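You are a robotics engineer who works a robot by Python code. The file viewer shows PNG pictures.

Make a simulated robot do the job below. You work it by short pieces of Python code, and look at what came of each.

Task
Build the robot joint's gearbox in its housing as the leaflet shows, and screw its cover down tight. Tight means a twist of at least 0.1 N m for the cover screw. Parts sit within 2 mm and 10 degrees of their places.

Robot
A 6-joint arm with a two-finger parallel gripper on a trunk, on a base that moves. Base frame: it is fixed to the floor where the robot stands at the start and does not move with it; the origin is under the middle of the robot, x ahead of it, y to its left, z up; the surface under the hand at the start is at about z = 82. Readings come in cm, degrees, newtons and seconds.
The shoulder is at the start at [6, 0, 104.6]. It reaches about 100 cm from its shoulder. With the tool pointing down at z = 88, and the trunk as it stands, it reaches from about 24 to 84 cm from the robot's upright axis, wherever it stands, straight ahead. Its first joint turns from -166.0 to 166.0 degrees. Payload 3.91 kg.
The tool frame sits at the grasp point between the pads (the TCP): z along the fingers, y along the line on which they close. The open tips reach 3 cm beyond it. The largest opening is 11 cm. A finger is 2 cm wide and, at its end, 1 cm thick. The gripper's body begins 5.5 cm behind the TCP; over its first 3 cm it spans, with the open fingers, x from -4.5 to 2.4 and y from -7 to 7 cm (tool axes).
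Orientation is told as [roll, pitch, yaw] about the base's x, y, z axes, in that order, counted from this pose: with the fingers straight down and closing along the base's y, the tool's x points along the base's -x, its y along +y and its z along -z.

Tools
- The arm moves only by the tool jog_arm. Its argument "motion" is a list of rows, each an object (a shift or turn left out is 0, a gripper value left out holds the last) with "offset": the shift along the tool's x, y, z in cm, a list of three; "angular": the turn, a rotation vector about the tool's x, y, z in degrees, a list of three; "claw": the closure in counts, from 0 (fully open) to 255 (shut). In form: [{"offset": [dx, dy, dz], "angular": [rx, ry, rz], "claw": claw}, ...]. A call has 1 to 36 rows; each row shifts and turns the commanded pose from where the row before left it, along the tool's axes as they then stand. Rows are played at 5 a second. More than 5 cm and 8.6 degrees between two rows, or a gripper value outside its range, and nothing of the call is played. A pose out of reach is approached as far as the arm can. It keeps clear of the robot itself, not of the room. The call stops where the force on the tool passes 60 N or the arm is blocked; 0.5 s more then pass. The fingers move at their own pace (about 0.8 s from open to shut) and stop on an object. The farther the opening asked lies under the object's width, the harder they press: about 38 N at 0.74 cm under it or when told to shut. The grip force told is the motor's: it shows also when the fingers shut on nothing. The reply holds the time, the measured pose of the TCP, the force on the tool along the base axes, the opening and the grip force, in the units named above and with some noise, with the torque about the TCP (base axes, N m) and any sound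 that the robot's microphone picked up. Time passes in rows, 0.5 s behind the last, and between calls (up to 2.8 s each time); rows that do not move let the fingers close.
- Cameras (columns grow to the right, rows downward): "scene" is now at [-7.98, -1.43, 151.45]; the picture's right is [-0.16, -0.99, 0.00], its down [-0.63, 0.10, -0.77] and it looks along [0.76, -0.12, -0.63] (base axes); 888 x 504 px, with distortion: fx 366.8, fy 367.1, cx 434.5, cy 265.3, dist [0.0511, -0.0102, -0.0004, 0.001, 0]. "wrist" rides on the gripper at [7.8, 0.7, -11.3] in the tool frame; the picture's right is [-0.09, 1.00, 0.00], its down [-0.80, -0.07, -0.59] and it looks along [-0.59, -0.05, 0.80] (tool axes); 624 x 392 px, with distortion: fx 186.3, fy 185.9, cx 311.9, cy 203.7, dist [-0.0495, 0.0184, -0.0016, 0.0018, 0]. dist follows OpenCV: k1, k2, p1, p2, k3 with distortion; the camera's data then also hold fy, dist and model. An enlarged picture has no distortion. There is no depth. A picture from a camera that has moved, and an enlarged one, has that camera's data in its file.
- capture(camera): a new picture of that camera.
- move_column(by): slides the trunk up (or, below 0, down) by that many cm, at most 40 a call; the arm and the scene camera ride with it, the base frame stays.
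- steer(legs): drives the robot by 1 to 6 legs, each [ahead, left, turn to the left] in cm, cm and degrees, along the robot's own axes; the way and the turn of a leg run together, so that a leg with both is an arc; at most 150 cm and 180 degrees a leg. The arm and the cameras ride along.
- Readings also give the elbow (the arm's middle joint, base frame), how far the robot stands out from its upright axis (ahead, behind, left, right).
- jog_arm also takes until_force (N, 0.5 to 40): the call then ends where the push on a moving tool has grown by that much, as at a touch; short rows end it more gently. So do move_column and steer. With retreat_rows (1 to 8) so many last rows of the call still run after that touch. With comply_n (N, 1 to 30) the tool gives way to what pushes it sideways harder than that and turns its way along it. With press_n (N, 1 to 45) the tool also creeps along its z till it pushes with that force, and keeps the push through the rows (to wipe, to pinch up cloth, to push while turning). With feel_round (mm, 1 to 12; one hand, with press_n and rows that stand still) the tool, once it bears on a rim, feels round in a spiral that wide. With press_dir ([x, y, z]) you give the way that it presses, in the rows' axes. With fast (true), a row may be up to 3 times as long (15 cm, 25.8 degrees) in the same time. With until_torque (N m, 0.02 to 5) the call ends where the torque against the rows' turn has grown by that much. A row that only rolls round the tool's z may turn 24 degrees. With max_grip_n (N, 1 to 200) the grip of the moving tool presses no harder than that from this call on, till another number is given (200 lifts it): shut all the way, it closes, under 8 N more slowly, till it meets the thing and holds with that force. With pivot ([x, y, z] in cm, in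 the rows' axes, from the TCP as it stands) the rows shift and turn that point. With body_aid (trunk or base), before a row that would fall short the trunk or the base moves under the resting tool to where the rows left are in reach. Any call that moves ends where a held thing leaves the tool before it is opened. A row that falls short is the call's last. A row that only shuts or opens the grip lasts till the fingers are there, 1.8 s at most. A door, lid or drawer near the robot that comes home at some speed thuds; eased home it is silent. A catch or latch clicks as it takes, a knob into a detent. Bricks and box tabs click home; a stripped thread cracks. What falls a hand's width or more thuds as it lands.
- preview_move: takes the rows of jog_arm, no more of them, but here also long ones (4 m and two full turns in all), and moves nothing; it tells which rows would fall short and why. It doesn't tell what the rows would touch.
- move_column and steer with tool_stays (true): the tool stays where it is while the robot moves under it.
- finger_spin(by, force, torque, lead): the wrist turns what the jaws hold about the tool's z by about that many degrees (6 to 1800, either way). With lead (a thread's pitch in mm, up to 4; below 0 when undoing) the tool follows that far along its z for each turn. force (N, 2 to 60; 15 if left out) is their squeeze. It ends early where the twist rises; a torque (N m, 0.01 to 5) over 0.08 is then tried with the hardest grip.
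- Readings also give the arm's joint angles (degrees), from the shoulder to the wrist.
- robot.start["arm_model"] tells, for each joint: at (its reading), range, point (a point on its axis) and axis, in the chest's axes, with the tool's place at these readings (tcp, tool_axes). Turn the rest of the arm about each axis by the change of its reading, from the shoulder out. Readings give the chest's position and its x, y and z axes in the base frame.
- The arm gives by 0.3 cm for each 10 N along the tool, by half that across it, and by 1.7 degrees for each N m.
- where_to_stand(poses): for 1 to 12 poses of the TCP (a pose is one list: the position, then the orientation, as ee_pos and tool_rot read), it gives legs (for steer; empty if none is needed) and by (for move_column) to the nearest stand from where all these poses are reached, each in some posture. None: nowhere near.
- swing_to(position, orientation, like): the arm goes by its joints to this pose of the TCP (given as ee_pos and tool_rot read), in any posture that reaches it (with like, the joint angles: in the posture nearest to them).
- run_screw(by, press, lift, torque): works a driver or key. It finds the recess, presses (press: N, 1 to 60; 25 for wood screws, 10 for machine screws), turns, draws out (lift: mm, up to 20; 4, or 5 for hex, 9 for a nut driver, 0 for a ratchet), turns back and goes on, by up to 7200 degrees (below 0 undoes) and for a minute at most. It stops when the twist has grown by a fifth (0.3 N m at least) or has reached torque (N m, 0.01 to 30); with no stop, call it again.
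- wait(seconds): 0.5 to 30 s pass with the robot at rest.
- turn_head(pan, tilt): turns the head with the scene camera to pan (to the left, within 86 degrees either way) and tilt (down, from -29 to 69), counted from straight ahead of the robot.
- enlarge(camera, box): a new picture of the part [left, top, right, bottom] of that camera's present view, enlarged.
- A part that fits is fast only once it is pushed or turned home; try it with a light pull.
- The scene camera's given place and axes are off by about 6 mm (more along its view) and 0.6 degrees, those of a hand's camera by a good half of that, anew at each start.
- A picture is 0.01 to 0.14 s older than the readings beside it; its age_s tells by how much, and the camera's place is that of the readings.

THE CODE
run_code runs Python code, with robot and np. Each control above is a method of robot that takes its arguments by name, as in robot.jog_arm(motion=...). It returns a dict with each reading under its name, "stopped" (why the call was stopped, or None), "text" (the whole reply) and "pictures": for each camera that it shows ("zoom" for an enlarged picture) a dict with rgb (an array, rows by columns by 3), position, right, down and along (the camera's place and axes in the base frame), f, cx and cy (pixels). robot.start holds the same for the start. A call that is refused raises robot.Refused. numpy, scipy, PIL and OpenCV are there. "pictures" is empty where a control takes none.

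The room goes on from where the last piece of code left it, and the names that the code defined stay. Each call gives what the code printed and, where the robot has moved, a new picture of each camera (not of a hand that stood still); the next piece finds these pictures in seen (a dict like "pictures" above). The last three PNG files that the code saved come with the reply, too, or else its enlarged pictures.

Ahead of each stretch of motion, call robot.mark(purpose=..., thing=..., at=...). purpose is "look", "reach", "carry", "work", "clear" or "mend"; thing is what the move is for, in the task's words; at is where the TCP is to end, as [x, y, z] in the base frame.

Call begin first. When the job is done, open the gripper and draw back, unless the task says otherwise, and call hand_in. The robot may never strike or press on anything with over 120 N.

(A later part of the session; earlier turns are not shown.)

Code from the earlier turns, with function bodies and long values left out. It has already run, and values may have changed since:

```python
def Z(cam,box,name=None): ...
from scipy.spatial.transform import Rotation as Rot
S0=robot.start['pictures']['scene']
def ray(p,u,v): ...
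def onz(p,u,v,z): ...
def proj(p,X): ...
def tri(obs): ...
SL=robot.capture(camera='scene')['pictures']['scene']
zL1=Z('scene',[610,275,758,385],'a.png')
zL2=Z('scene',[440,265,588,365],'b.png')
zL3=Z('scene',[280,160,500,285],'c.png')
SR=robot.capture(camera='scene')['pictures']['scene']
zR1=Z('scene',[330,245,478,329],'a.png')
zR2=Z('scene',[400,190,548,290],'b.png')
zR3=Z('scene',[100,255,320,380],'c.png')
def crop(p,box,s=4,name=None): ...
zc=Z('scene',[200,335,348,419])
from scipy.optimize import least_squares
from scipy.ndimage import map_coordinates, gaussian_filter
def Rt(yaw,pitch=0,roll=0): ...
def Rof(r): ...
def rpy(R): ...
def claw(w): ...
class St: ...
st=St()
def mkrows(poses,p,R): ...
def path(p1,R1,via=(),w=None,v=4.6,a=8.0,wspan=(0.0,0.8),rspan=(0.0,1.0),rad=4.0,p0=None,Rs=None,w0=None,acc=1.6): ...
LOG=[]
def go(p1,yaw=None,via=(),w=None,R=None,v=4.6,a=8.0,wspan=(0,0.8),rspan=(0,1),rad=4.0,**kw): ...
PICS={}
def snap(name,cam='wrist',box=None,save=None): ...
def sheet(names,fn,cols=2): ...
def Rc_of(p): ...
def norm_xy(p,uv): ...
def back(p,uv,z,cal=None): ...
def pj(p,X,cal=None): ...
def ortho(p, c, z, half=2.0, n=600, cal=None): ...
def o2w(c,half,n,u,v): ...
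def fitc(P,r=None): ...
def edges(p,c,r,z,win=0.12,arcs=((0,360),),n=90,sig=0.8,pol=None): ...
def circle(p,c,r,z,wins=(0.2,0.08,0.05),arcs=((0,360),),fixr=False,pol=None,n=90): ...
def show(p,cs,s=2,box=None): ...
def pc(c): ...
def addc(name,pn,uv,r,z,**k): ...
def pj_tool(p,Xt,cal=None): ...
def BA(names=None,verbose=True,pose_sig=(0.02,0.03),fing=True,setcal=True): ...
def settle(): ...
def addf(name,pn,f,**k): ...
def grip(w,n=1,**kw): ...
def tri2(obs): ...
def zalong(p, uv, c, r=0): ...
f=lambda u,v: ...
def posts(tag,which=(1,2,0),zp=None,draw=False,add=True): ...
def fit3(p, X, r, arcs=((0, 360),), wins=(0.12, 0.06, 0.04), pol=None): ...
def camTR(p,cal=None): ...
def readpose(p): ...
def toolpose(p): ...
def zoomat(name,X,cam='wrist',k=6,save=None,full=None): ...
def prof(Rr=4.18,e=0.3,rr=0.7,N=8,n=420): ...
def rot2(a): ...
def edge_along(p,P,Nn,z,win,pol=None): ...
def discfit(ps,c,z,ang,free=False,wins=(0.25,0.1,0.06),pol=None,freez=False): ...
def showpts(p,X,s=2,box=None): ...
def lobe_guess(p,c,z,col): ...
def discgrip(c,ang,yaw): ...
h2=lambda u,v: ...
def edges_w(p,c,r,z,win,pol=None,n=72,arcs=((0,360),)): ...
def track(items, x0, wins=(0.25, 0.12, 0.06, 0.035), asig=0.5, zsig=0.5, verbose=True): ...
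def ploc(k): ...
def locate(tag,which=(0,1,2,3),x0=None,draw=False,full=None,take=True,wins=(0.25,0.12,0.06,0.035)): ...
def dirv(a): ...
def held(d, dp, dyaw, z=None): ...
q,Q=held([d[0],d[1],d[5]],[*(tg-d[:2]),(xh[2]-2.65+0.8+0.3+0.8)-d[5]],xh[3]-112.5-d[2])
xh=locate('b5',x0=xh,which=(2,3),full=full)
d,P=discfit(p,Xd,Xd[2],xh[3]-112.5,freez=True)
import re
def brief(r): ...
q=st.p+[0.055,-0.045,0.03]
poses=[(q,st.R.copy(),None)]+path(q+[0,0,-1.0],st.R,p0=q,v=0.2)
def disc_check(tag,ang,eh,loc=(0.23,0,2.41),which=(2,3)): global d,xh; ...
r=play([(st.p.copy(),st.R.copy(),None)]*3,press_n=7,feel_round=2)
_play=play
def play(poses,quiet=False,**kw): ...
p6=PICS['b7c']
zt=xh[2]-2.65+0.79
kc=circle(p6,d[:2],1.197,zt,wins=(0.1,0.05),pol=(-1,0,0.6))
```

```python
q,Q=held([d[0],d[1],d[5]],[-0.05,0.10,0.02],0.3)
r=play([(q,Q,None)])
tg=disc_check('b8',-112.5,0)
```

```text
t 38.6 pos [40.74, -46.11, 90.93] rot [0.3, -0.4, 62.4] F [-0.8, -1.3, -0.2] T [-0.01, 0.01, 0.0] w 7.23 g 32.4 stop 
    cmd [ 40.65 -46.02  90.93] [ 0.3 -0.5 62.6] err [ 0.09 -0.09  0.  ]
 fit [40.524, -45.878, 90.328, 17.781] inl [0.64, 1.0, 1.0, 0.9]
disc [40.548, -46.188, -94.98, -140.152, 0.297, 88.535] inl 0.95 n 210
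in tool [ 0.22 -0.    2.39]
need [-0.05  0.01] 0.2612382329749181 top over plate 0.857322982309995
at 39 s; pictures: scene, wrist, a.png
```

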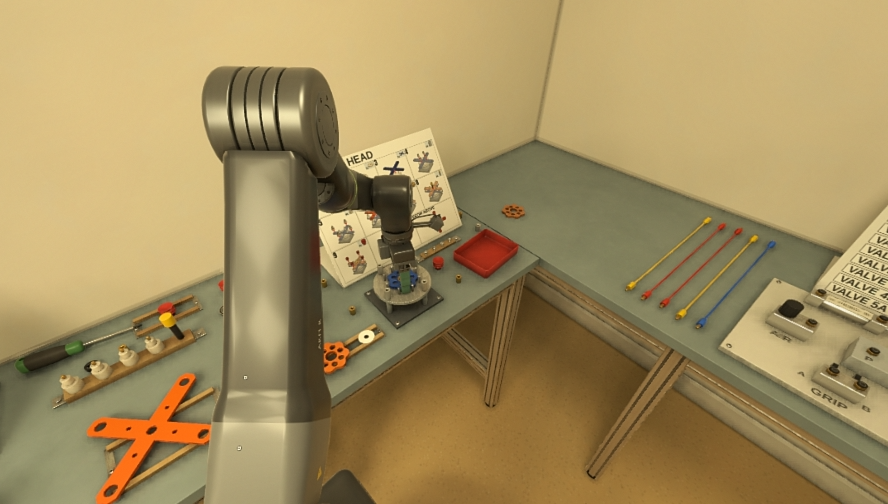

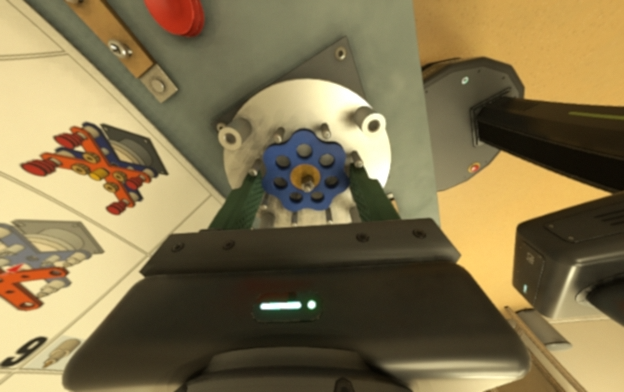

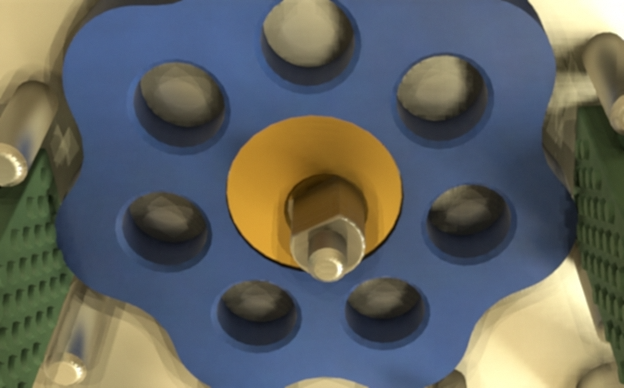

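```python
p=PICS['s1_wash']; k=circle(p,[36.7,-31.6],1.81,83.1); pc(k)
p=PICS['h1_wash']; k2=circle(p,k['c'],1.81,83.1,wins=(0.4,0.1,0.05)); pc(k2)
WA=(k['c']+k2['c'])/2
robot.mark(purpose='clear',thing='blue disc',at=[40.6,-46.0,95])
q=st.p+[-0.04,0,0]
r=play([(q,st.R.copy(),None),(q,st.R.copy(),8.0),(q,st.R.copy(),8.0)])
robot.mark(purpose='reach',thing='white washer',at=[*WA,85.8])
r=go([*WA,89.5],yaw=85,via=[st.p+[0,0,5],[*WA,95.5]],w=5.0,wspan=(0.25,0.8),rspan=(0.2,0.9),rad=2.5)
p=zoomat('w1',[*WA,83.1],k=5)
k=circle(p,WA,1.81,83.1,wins=(0.4,0.1,0.05)); pc(k)
show(p,[k],2).save('a.png'); ortho(p,k['c'],82.93,3,600).save('b.png')
```

```text
c [36.764, -31.763] r 1.811 z 83.10 inl 0.99 rms 0.0073
c [36.663, -31.52] r 1.804 z 83.10 inl 1.00 rms 0.0045
t 39.5 pos [40.7, -46.07, 90.93] rot [0.3, -0.5, 62.8] F [0.3, 0.4, -0.4] T [0.03, 0.04, -0.04] w 7.97 g 0.1 stop 
    mean force: [-0.14, 0.27, 0.02]
    cmd [ 40.61 -46.02  90.93] [ 0.3 -0.5 62.6] err [ 0.09 -0.05  0.  ]
t 41.6 pos [36.63, -31.45, 89.48] rot [0.0, 0.1, 84.9] F [0.4, -0.1, 0.2] T [0.01, 0.0, -0.03] w 4.97 g 0.0 stop 
    cmd [ 36.71 -31.64  89.5 ] [ 0.  0. 85.] err [-0.08  0.19 -0.02]
c [36.801, -31.696] r 1.796 z 83.10 inl 1.00 rms 0.0045
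at 42 s; pictures: scene, wrist, a.png, b.png
```

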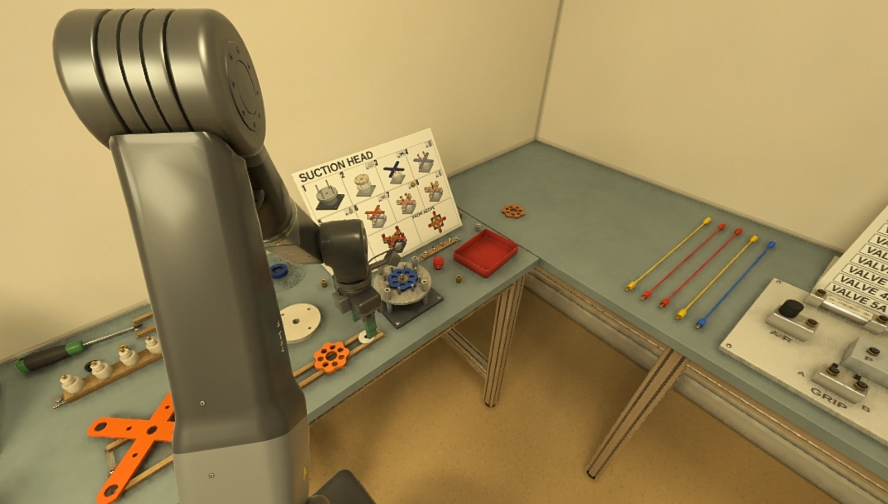

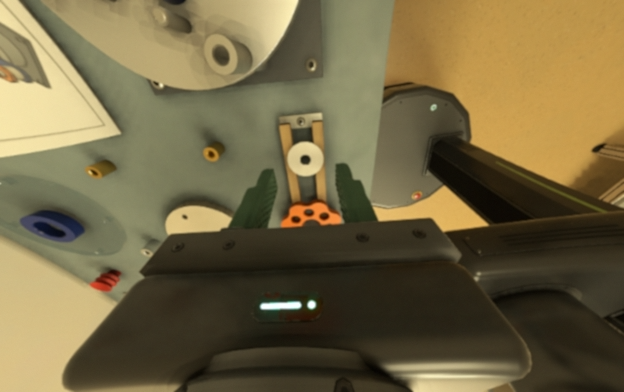

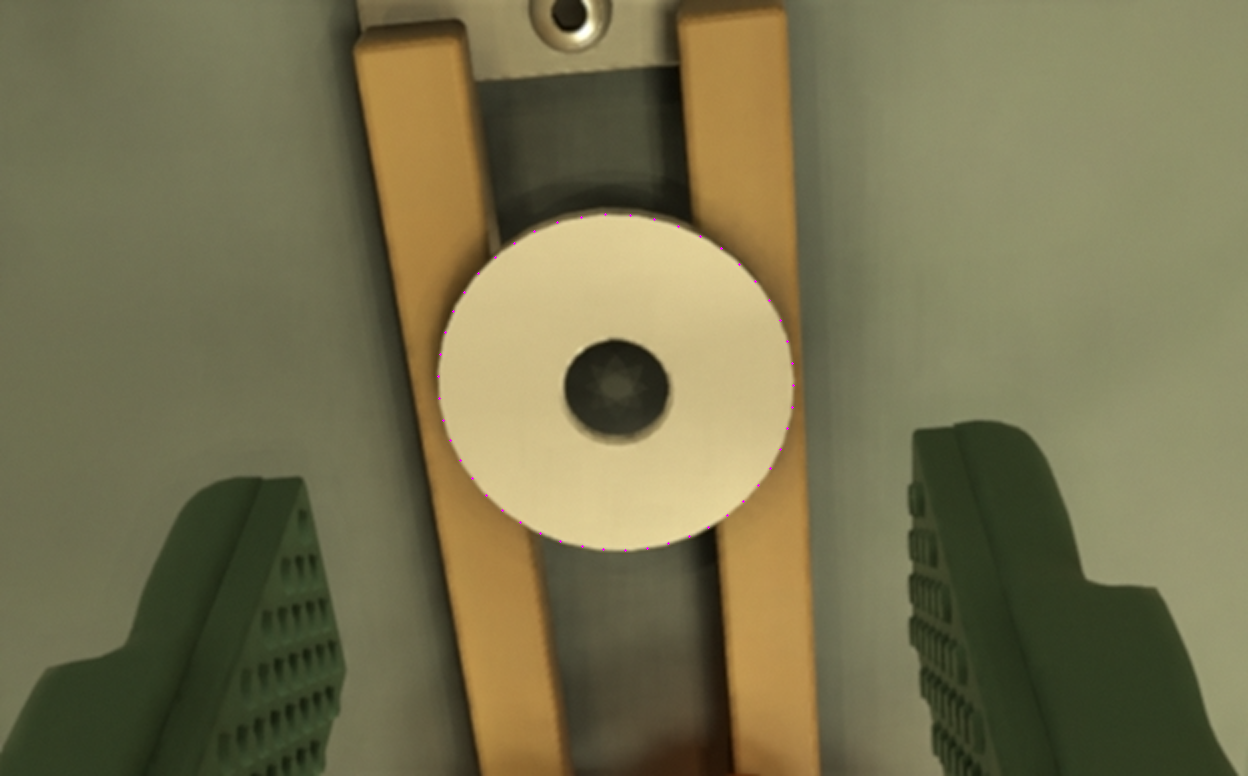

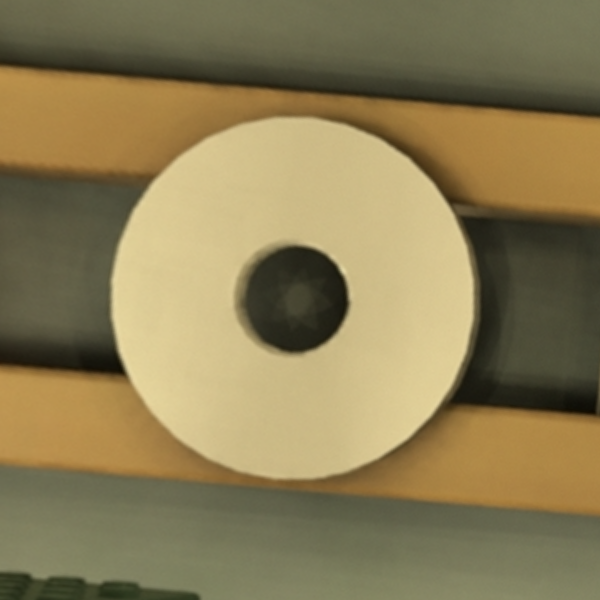

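```python
WA=k['c'].copy()
r=go([*WA,86.6],yaw=57,w=4.3,v=1.5,rspan=(0,0.9))
r=go([*WA,85.4],v=0.25,until_force=2.0)
p=zoomat('w2',[*WA,83.1],k=5)
k=fit3(p,[*WA,83.1],1.80,wins=(0.3,0.1,0.05),pol=(-1,-1,-1)); pc(k); print('in tool',st.R.T@(np.r_[k['c'],k['z']]-st.p))
show(p,[k],2).save('a.png'); zoomat('w2s',[*WA,84],cam='scene',save='b.png')
```

```text
t 42.9 pos [36.77, -31.71, 86.6] rot [-0.1, -0.1, 57.3] F [-0.4, 0.3, 1.0] T [0.0, 0.01, 0.0] w 4.39 g 0.1 stop 
    cmd [ 36.8 -31.7  86.6] [ 0.  0. 57.] err [-0.03 -0.01  0.  ]
t 44.3 pos [36.78, -31.85, 85.96] rot [0.0, -0.1, 57.2] F [-0.7, 1.1, -0.5] T [-0.02, 0.04, 0.0] w 4.39 g 0.0 stop stopped in row 5: the force on the tool changed by as much as was asked; the commanded pose now lies on the row's line, as far along as the tool got
    cmd [ 36.8  -31.7   85.96] [ 0.  0. 57.] err [-0.02 -0.15  0.  ]
c [36.715, -31.501] r 1.800 z 83.04 inl 1.00 rms 0.0046
in tool [-0.12  0.18  2.92]
at 44 s; pictures: scene, wrist, a.png, b.png
```

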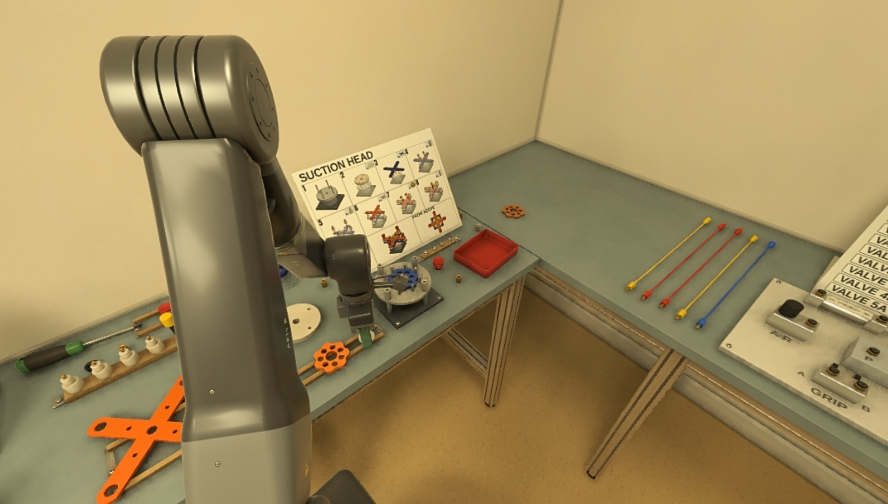

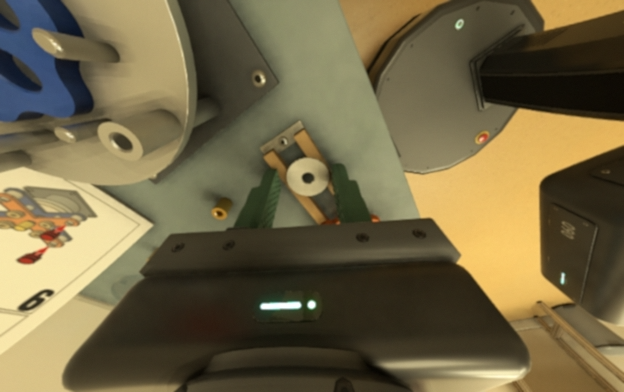

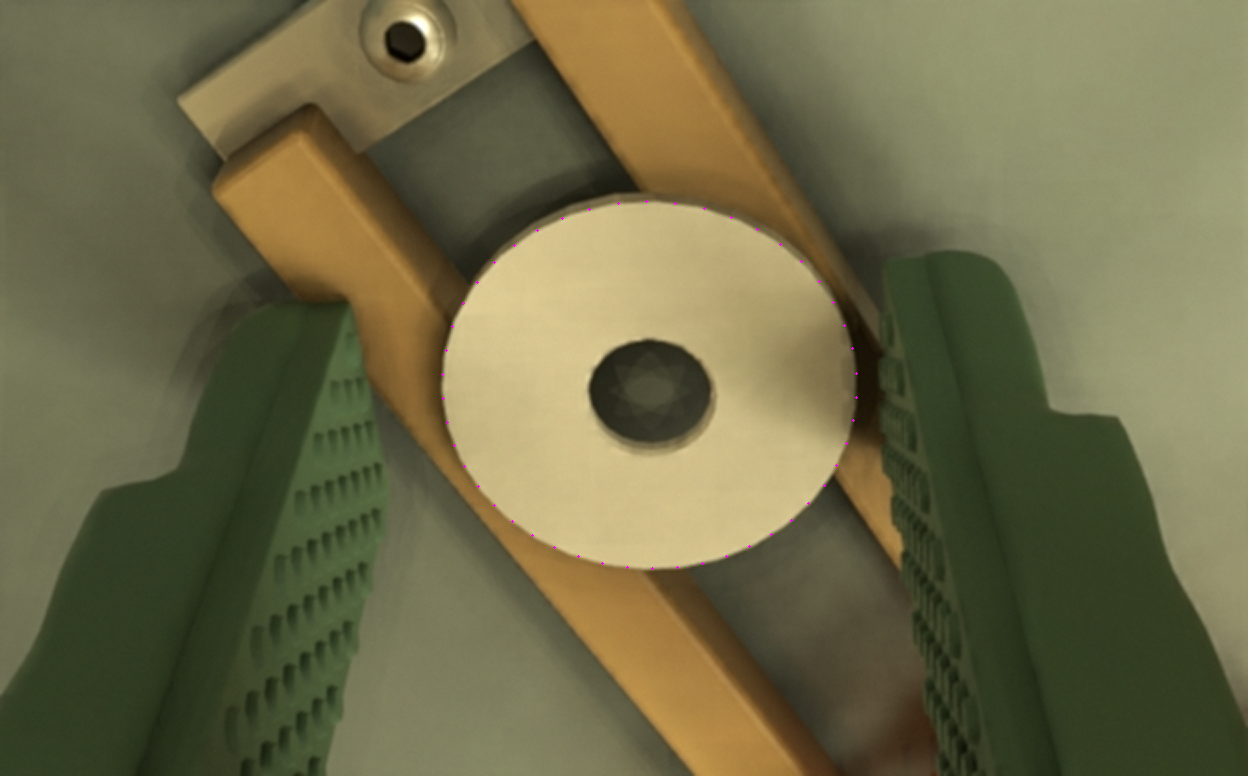

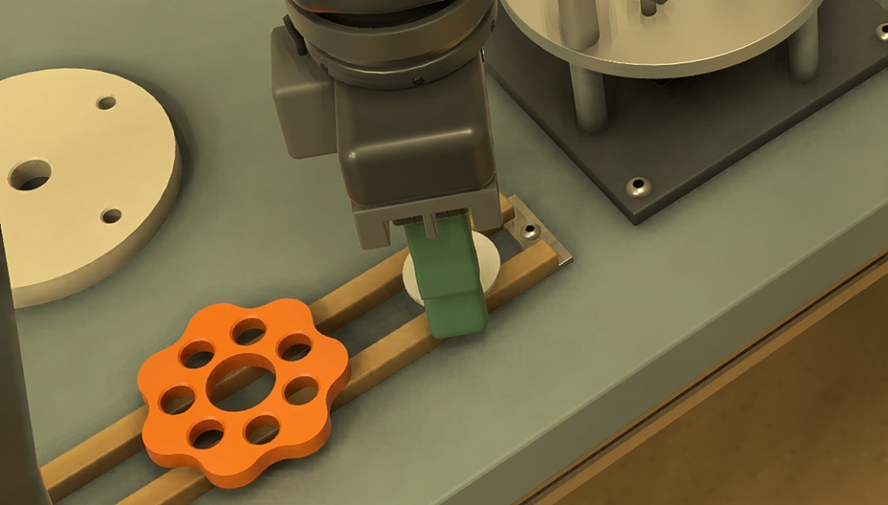

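```python
q=st.p+st.R@np.array([-0.1,0.17,0])
r=play([(q,st.R.copy(),None)]*3+[(q,st.R.copy(),2.8)]*2,press_n=1.5)
Xd=st.p+st.R@[0,0,2.85]
p=zoomat('w3',Xd,k=5)
k=fit3(p,Xd,1.80,wins=(0.3,0.1,0.05),pol=(-1,-1,-1)); pc(k); print('in tool',st.R.T@(np.r_[k['c'],k['z']]-st.p))
show(p,[k],2).save('a.png')
```

```text
t 45.9 pos [36.85, -31.54, 86.02] rot [0.2, 0.0, 57.3] F [1.5, 1.6, 2.8] T [-0.01, -0.12, 0.09] w 3.45 g 29.8 stop 
    mean force: [0.25, 0.06, 1.71]
    cmd [ 36.85 -31.54  86.02] [ 0.  0. 57.] err [0. 0. 0.]
c [36.758, -31.689] r 1.800 z 83.15 inl 0.78 rms 0.0097
in tool [ 0.18 -0.    2.87]
at 46 s; pictures: scene, wrist, a.png
```

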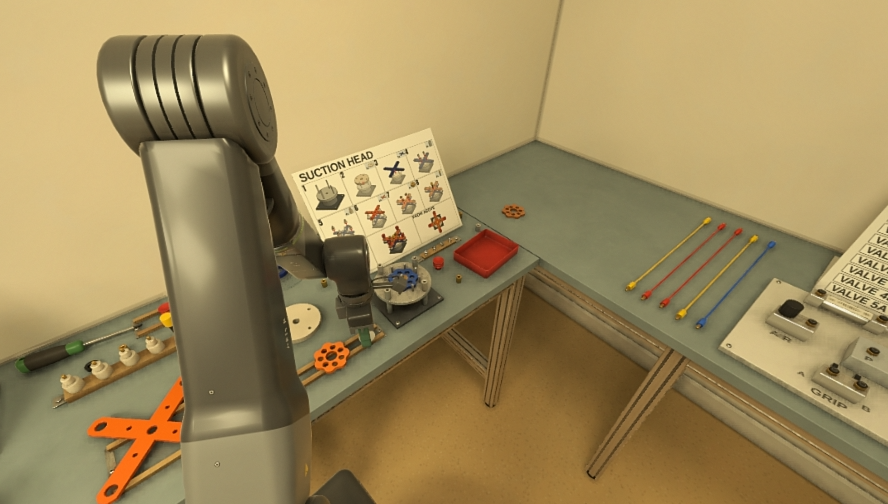

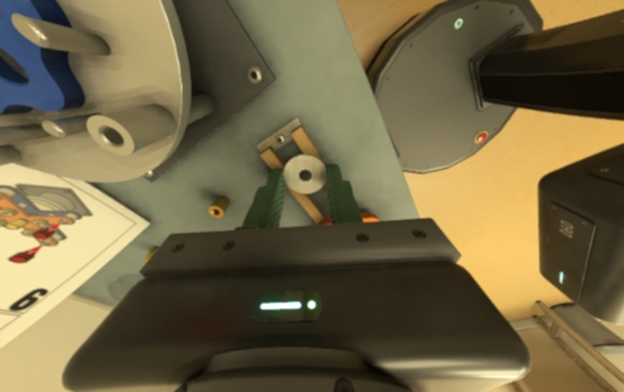

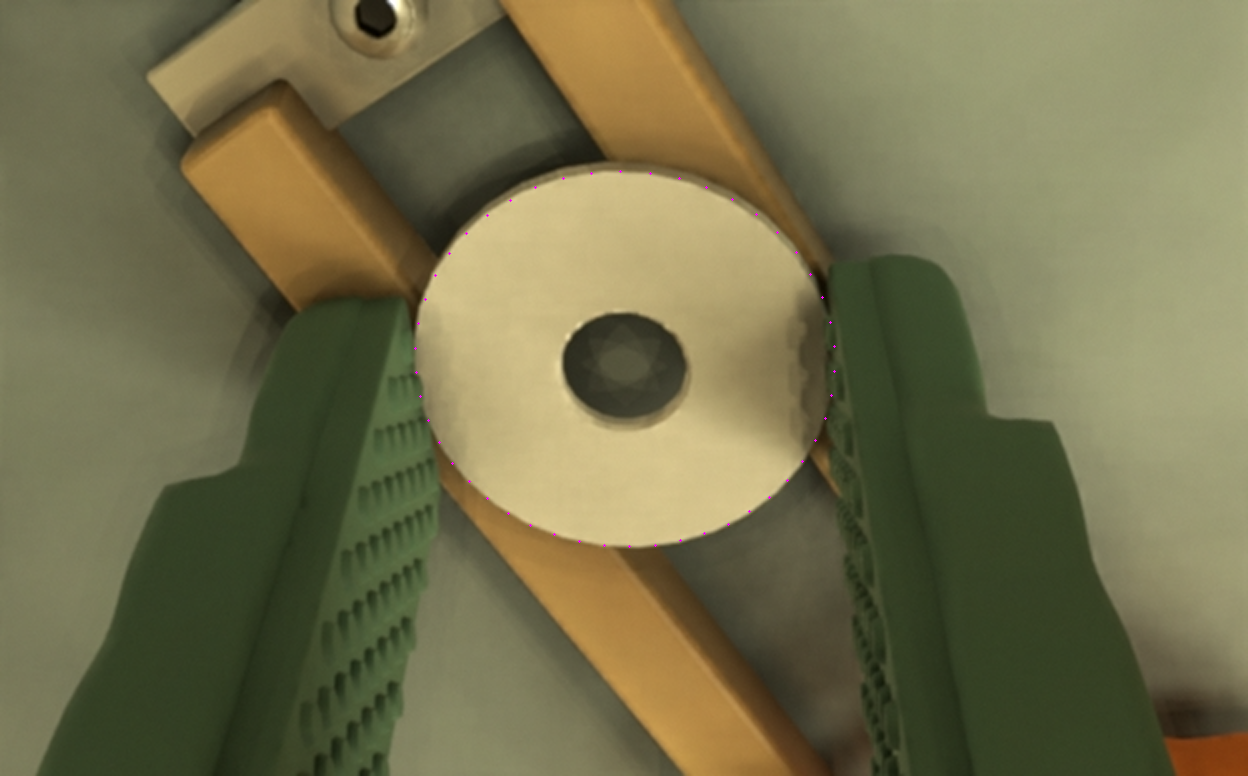

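```python
HC=np.array([40.53,-45.85]); ZP=90.2
tp=HC-st.R[:2,:2]@[0.18,0]
robot.mark(purpose='carry',thing='white washer',at=[*tp,91.5])
r=go([*tp,93.5],via=[st.p+[0,0,9.3],[*tp,95.3]],rad=2.5,v=3.5)
full=snap('_full'); xh=locate('w4',which=(2,3,0),full=full)
Xd=st.p+st.R@[0.18,0,2.87]
p=zoomat('w4',Xd,k=6,full=full)
def fit5(p,X,r,pol=None,arcs=((0,360),),wins=(0.25,0.1,0.05),n=90,tsig=30):
    # tilted circle of known radius; returns centre, normal
    y=np.r_[X,0,0]
    if '_g' not in p: p['_g']=gaussian_filter(p['rgb'].astype(float),(0.8,0.8,0))
    A=np.radians(np.concatenate([np.linspace(a,b,max(3,int(n*(b-a)/360)),endpoint=False) for a,b in arcs]))
    o_,Rc=camTR(p)
    for w in wins:
        Q=Rot.from_rotvec([y[3],y[4],0],degrees=True).as_matrix(); t=np.linspace(-w,w,41)
        L=np.stack([(r+t)[None]*np.cos(A)[:,None],(r+t)[None]*np.sin(A)[:,None],np.zeros((len(A),41))],-1)
        uv=pj(p,L.reshape(-1,3)@Q.T+y[:3]).reshape(len(A),41,2)
        I=np.stack([map_coordinates(p['_g'][...,k],[uv[...,1],uv[...,0]],order=1,mode='nearest') for k in range(3)],-1)
        dd=np.gradient(gaussian_filter(I,(0,1.2,0)),axis=1); g=np.linalg.norm(dd,axis=2) if pol is None else dd@np.array(pol,float)
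        i=np.argmax(g[:,1:-1],1)+1; j=np.arange(len(i)); E=uv[j,i]
        D=np.c_[norm_xy(p,E),np.ones(len(E))]@Rc.T
        def f(y):
            nn=Rot.from_rotvec([y[3],y[4],0],degrees=True).as_matrix()[:,2]; P=o_+D*(((y[:3]-o_)@nn)/(D@nn))[:,None]
            return np.r_[np.linalg.norm(P-y[:3],axis=1)-r,y[3:]/tsig*0.01]
        y=least_squares(f,y,loss='cauchy',f_scale=0.008).x
    Q=Rot.from_rotvec([y[3],y[4],0],degrees=True).as_matrix()
    print('fit5',np.round(y,3).tolist(),'inl %.2f'%(np.abs(f(y))<0.015).mean(),'in tool',st.R.T@(y[:3]-st.p),'normal in tool',st.R.T@Q[:,2])
    a=np.linspace(0,2*np.pi,60); return y,np.c_[r*np.cos(a),r*np.sin(a),0*a]@Q.T+y[:3]
y,P=fit5(p,Xd,1.8,pol=None)
showpts(p,P,2).save('a.png'); zoomat('w4s',Xd,cam='scene',save='b.png')
```

```text
t 48.2 pos [40.43, -45.66, 93.59] rot [0.2, 0.0, 57.3] F [0.3, 0.0, 0.1] T [0.02, 0.01, -0.03] w 3.45 g 30.7 stop 
    cmd [ 40.63 -45.7   93.5 ] [ 0.  0. 57.] err [-0.2   0.04  0.09]
 fit [40.856, -45.945, 90.153, 17.449] inl [0.54, 1.0, 0.47, 0.54, 0.4, 0.49]
fit5 [40.521, -45.886, 90.626, 2.676, -0.697] inl 0.78 in tool [ 0.22 -0.01  2.87] normal in tool [ 0.05 -0.02 -1.  ]
at 48 s; pictures: scene, wrist, a.png, b.png
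```

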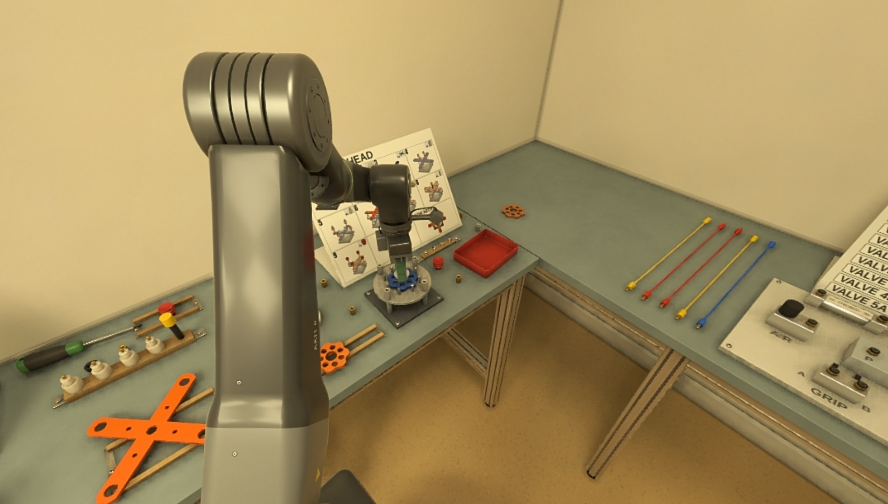

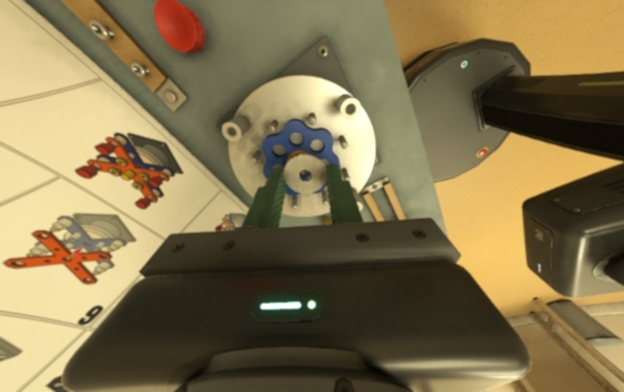

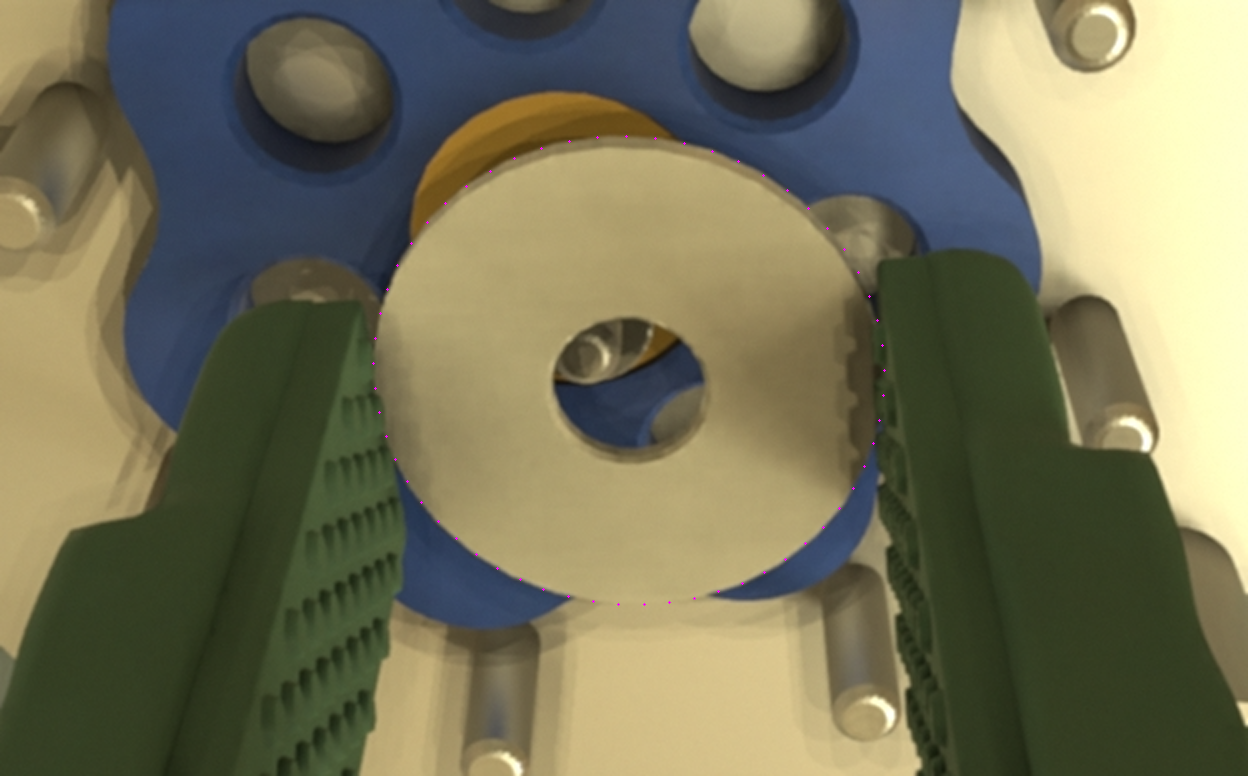

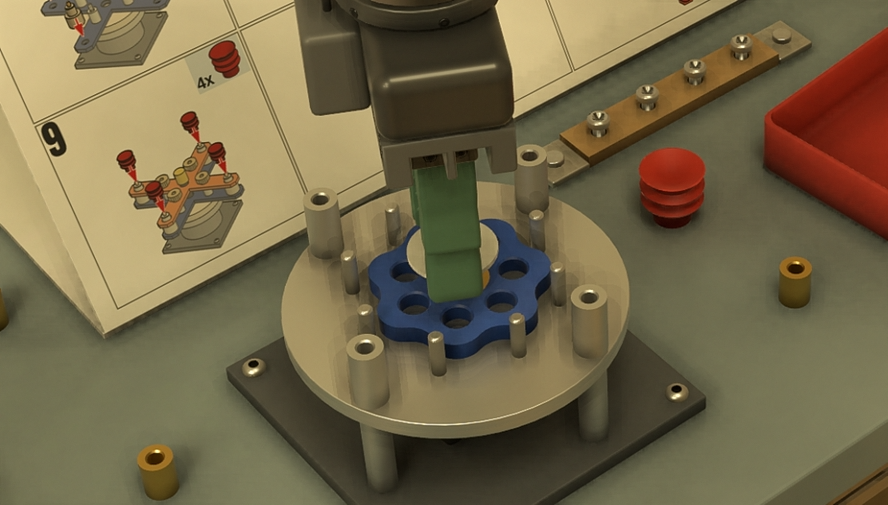

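```python
_locate=locate
def locate(tag,which=(0,1,2,3),x0=None,draw=False,full=None,take=True):
    x=_locate(tag,which,x0,False,full,take,wins=(0.45,0.3,0.15))
    return _locate(tag,which,x,draw,full,False,wins=(0.15,0.06,0.035))
xh=locate('w4',which=(2,3,0),x0=xh,take=False)
k=circle(p,Xd[:2],1.8,Xd[2],wins=(0.1,0.04),arcs=((-10,130),)); pc(k)
kh=circle(p,Xd[:2],0.55,Xd[2],wins=(0.08,0.04),arcs=((170,300),)); pc(kh)
k=fit3(PICS['w3'],np.r_[36.758,-31.689,83.15],1.80,wins=(0.1,0.04,0.03),pol=(-1,-1,-1),arcs=((-20,130),(165,310))); pc(k); WT=PICS['w3']['cmdR'].T@(np.r_[k['c'],k['z']]-PICS['w3']['cmdp']); print(WT)
Xd=st.p+st.R@WT; print('need',xh[:2]-Xd[:2])
q=st.p+np.r_[xh[:2]-Xd[:2],(xh[2]-0.95+0.2+0.2)-Xd[2]]
r=go(q,via=[[q[0],q[1],st.p[2]-0.2]],v=0.5,until_force=3)
full=snap('_full'); xh=locate('w5',which=(2,3),x0=xh,full=full); Xd=st.p+st.R@WT
p=zoomat('w5',Xd,k=6,full=full); print('need',xh[:2]-Xd[:2],'over shoulder',Xd[2]-0.15-(xh[2]-0.95))
show(p,[(*Xd,1.8),(*Xd,0.55),(*xh[:2],xh[2]-0.95,0.48)],3,(170,50,460,320)).save('a.png')
```

```text
fit [40.869, -45.997, 90.305, 17.294] inl [0.54, 1.0, 1.0, 0.79, 0.11, 0.1]
 fit [40.869, -45.996, 90.306, 17.299] inl [0.54, 1.0, 1.0, 1.0, 0.26, 0.25]
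c [40.544, -45.835] r 1.789 z 90.63 inl 0.97 rms 0.0068
c [40.533, -45.886] r 0.533 z 90.63 inl 1.00 rms 0.0037
c [36.759, -31.693] r 1.800 z 83.15 inl 0.85 rms 0.0094
[ 0.18 -0.01  2.87]
need [ 0.33 -0.14]
t 49.3 pos [40.81, -45.9, 92.55] rot [0.2, 0.0, 57.3] F [-0.1, 0.1, 0.5] T [0.02, -0.02, -0.02] w 3.45 g 30.1 stop 
    cmd [ 40.96 -45.84  92.62] [ 0.  0. 57.] err [-0.15 -0.06 -0.07]
 fit [40.757, -45.859, 90.385, 17.284] inl [0.58, 1.0, 1.0, 0.71]
 fit [40.757, -45.858, 90.386, 17.294] inl [0.6, 1.0, 1.0, 1.0]
need [-0.11  0.14] over shoulder 0.170440672923462
at 49 s; pictures: scene, wrist, a.png
```

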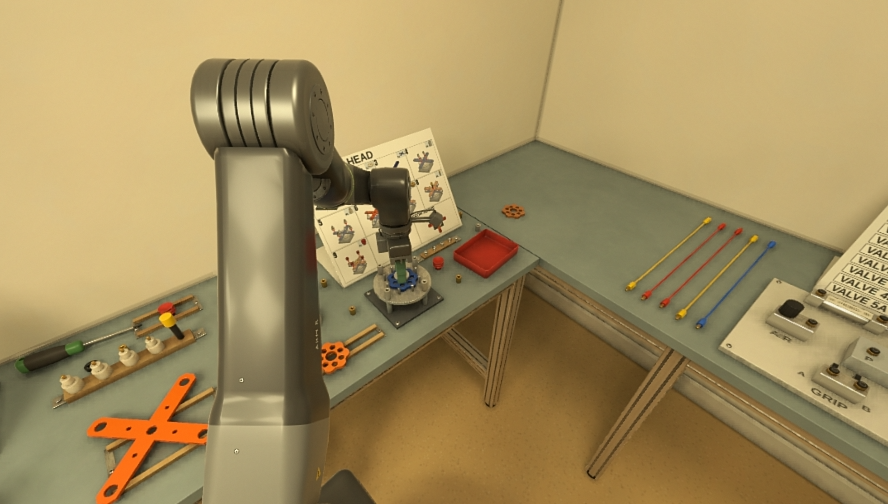

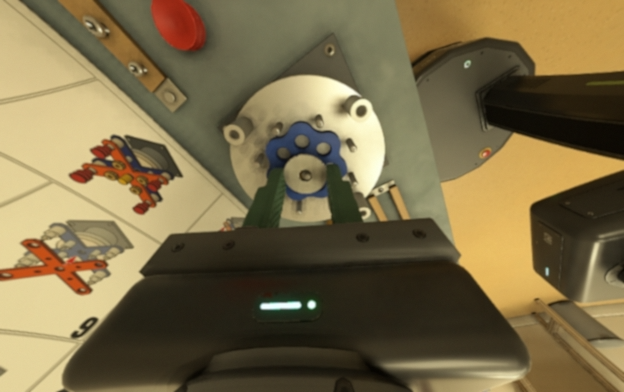

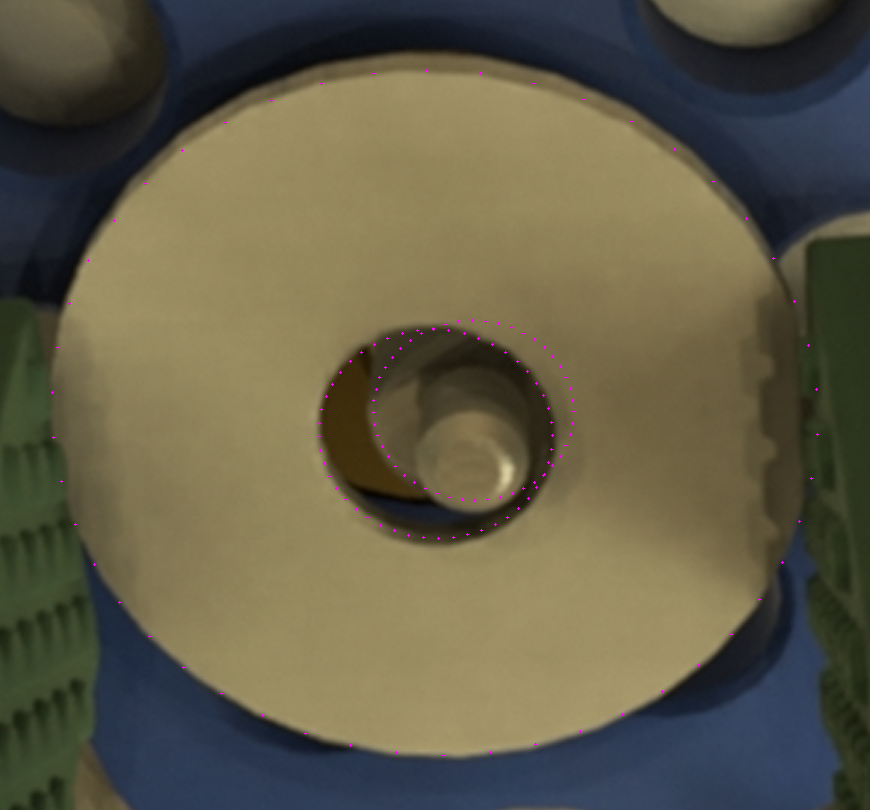

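```python
def wcheck(tag):
    global xh,Xd
    full=snap('_full'); xh=locate(tag,which=(2,3),x0=xh,full=full); Xd=st.p+st.R@WT
    p=zoomat(tag,Xd,k=6,full=full); print('need',xh[:2]-Xd[:2],'over shoulder',Xd[2]-0.15-(xh[2]-0.95))
    show(p,[(*Xd,0.55),(*xh[:2],xh[2]-0.95,0.48)],3,(170,50,460,320)).save('a.png')
q=st.p+[-0.09,0.11,-0.03]
r=play([(q,st.R.copy(),None)])
wcheck('w6')
if np.linalg.norm(xh[:2]-Xd[:2])<0.045:
    r=go(st.p+np.r_[(xh[:2]-Xd[:2])*0.5,-1.0],v=0.2,until_force=2.5); wcheck('w7')
```

```text
t 49.7 pos [40.62, -45.69, 92.55] rot [0.2, 0.0, 57.3] F [0.1, 0.3, -0.2] T [0.0, 0.0, 0.0] w 3.45 g 30.3 stop 
    cmd [ 40.87 -45.73  92.59] [ 0.  0. 57.] err [-0.25  0.04 -0.04]
 fit [40.75, -45.943, 90.353, 17.282] inl [0.58, 1.0, 1.0, 0.72]
 fit [40.75, -45.943, 90.353, 17.291] inl [0.58, 1.0, 1.0, 1.0]
need [-0.03 -0.06] over shoulder 0.1727001897301932
at 50 s; pictures: scene, wrist, a.png
```

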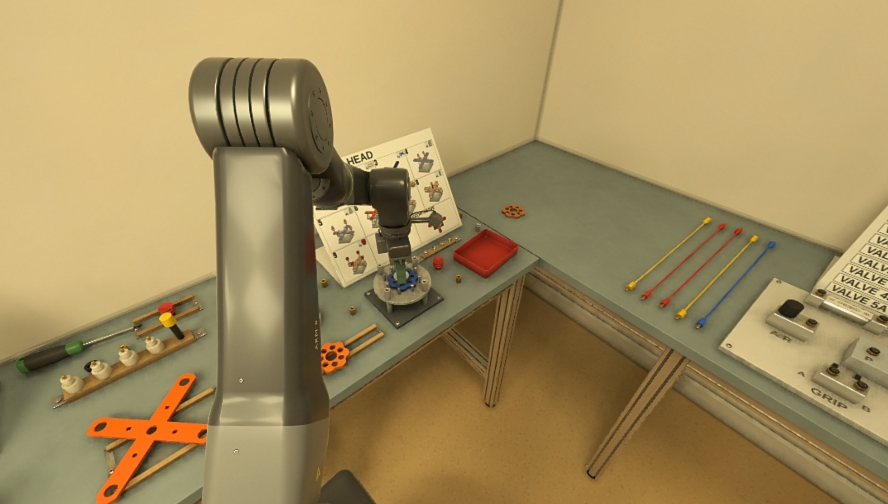

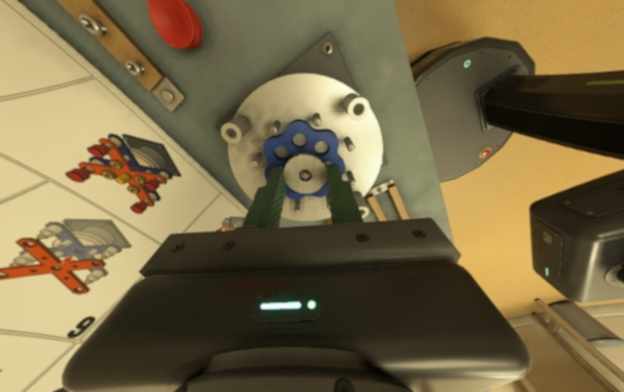

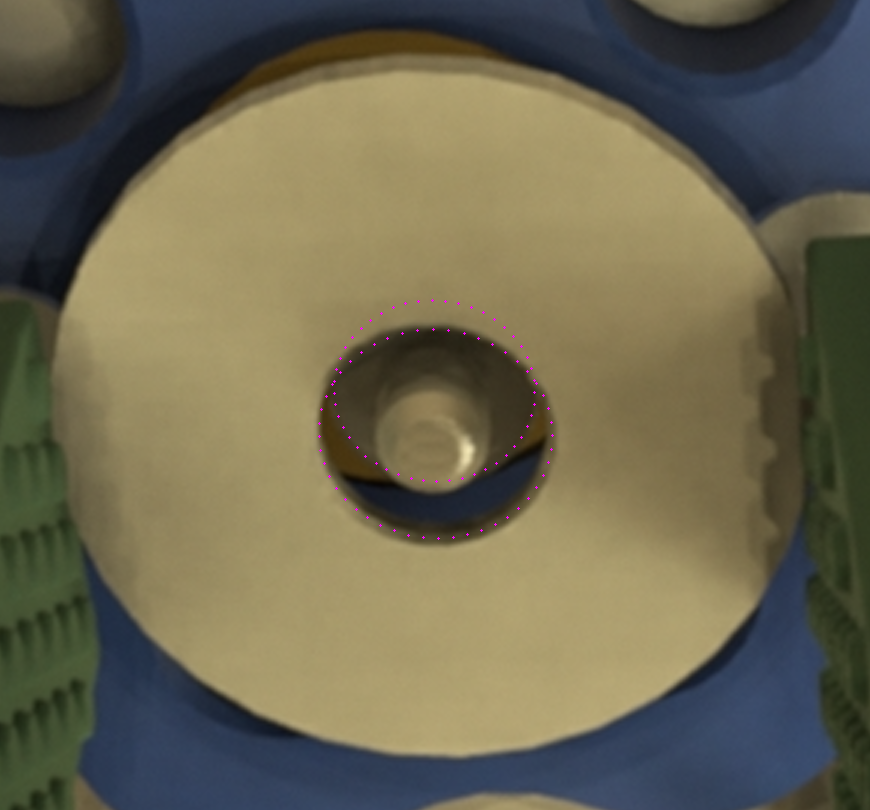

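```python
q=st.p+[-0.015,-0.04,-0.08]
r=play([(q,st.R.copy(),None)]+path(q+[0,0,-1.05],st.R,p0=q,v=0.2),until_force=2.5); wcheck('w7')
```

```text
t 52.0 pos [40.75, -45.79, 91.56] rot [0.3, -0.1, 57.3] F [0.0, 1.1, 0.2] T [0.0, 0.03, -0.04] w 3.45 g 30.1 stop stopped in row 7: the force on the tool changed by as much as was asked; the commanded pose now lies on the row's line, as far along as the tool got
    cmd [ 40.86 -45.77  91.56] [ 0.  0. 57.] err [-0.11 -0.02  0.  ]
 fit [40.747, -45.879, 90.26, 17.317] inl [0.6, 1.0, 1.0, 0.74]
 fit [40.748, -45.879, 90.26, 17.328] inl [0.6, 1.0, 1.0, 1.0]
need [-0.02  0.05] over shoulder -0.7684102240557706
at 52 s; pictures: scene, wrist, a.png
```

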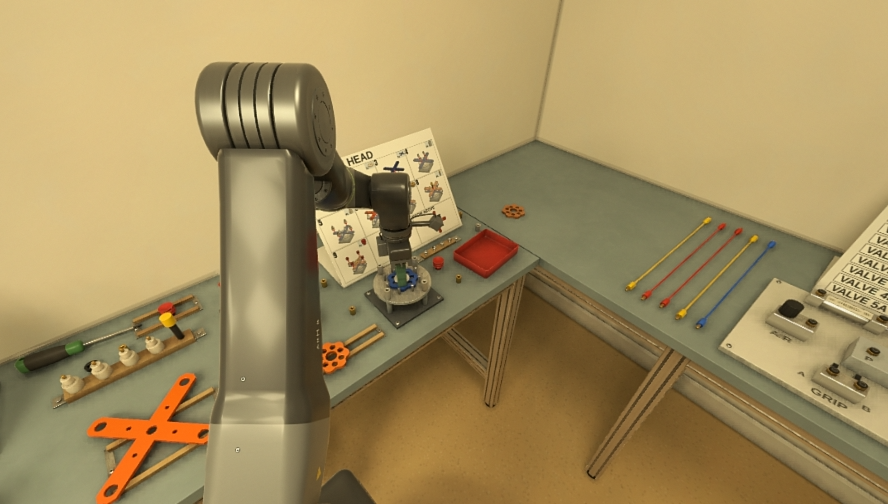

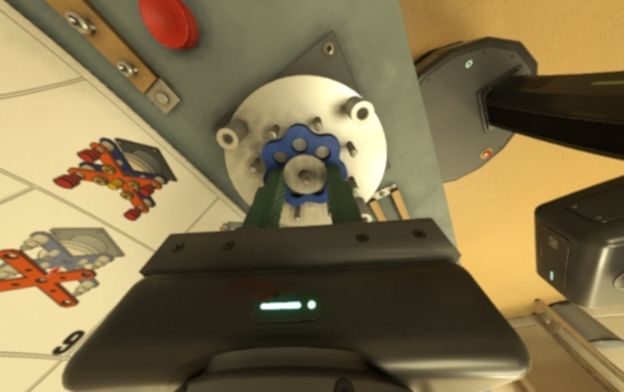

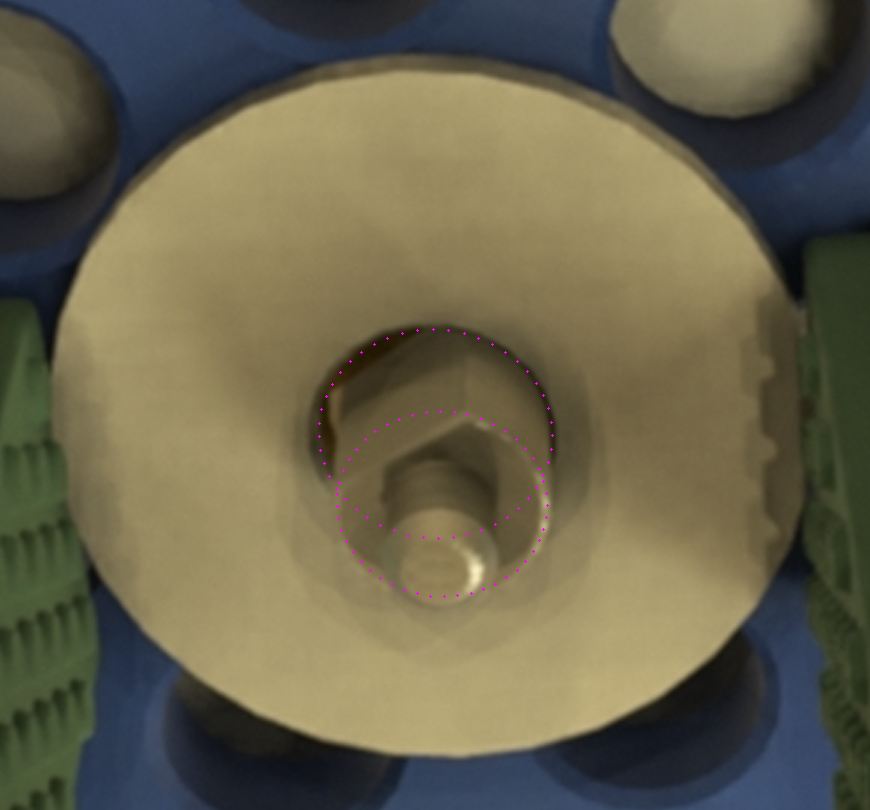

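```python
for p_ in (S0,SL,SR,zL1,zL2,zL3,zR1,zR2,zR3,zc): p_['cam']='scene'
print('suction leaflet TL',tri2([(S0,537,186),(SR,293,174)]),'TR',tri2([(S0,709,178),(SR,431,128)]))
print('BL',back(SR,(344,287),82),'BR',back(zR2,(386,181),82),back(S0,(700,299),82))
print('gear leaflet TR',tri2([(S0,264,193),(SL,647,207)]),'BR',back(SL,(580,318),82),'BL',back(SL,(467,246),82))
cur=snap('sc_full','scene')
p=zoomat('sc_valves',[72,8,83],cam='scene',k=4,full=cur,save='a.png')
print('thumb top',tri2([(zR3,268,243),(PICS['s0_full'],308,210)]))
print('valve bases',back(zL1,[(275,262),(364,315),(459,372)],83.5))
print('driver',back(zL1,[(240,80),(405,178),(598,303)],83.3))
```

```text
suction leaflet TL (array([ 61.97, -35.84, 112.73]), [0.293, 0.293]) TR (array([ 57.21, -72.75, 113.7 ]), [0.224, 0.224])
BL [[ 54.45 -37.64  82.  ]] BR [[ 50.68 -80.12  82.  ]] [[ 50.66 -81.56  82.  ]]
gear leaflet TR (array([ 70.43,  23.98, 112.32]), [0.395, 0.395]) BR [[63.37 27.24 82.  ]] BL [[67.3  69.13 82.  ]]
thumb top (array([64.82, -2.97, 91.08]), [0.113, 0.113])
valve bases [[68.37 13.77 83.5 ]
 [67.94  9.16 83.5 ]
 [67.48  4.54 83.5 ]]
driver [[81.67 20.88 83.3 ]
 [80.   11.11 83.3 ]
 [77.51  0.94 83.3 ]]
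at 52 s; pictures: a.png
```

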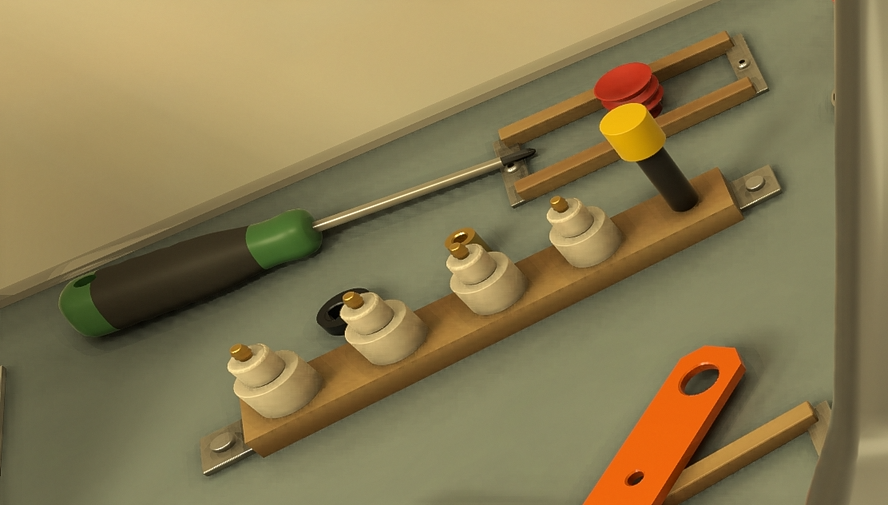

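```python
print(back(PICS['s0_full'],[(453,165),(136,153)],82.0))
print(back(PICS['s0_full'],[(373,206)],82.8),back(PICS['s0_full'],[(351,209)],83.7))
robot.mark(purpose='clear',thing='white washer',at=[40.86,-45.77,95])
q=st.p+[0,0,0.08]
r=play([(q,st.R.copy(),4.2),(q,st.R.copy(),4.2)],quiet=True)
p=zoomat('w8',[*HC,88.6],k=4,save='b.png')
robot.mark(purpose='reach',thing='black cam',at=[73.3,11.3,85.3])
r=go([73.0,11.0,94.5],yaw=-5,via=[st.p+[0,0,7.5],[58,-8,100],[73,11,99]],w=3.8,wspan=(0.3,0.8),rspan=(0.08,0.8),rad=5)
p=zoomat('k1',[73.3,11.3,82.8],k=5,save='a.png')
```

```text
[[ 62.49  28.32  82.  ]
 [ 54.21 -37.84  82.  ]]
[[71.58 11.94 82.8 ]] [[71.32  6.48 83.7 ]]
t 58.1 pos [72.85, 10.99, 94.44] rot [-0.3, -0.1, -4.9] F [0.0, -1.1, -0.5] T [-0.01, 0.0, 0.0] w 3.77 g 0.1 stop 
    cmd [73.  11.  94.5] [ 0.  0. -5.] err [-0.15 -0.01 -0.06]
at 58 s; pictures: scene, wrist, b.png, a.png
```

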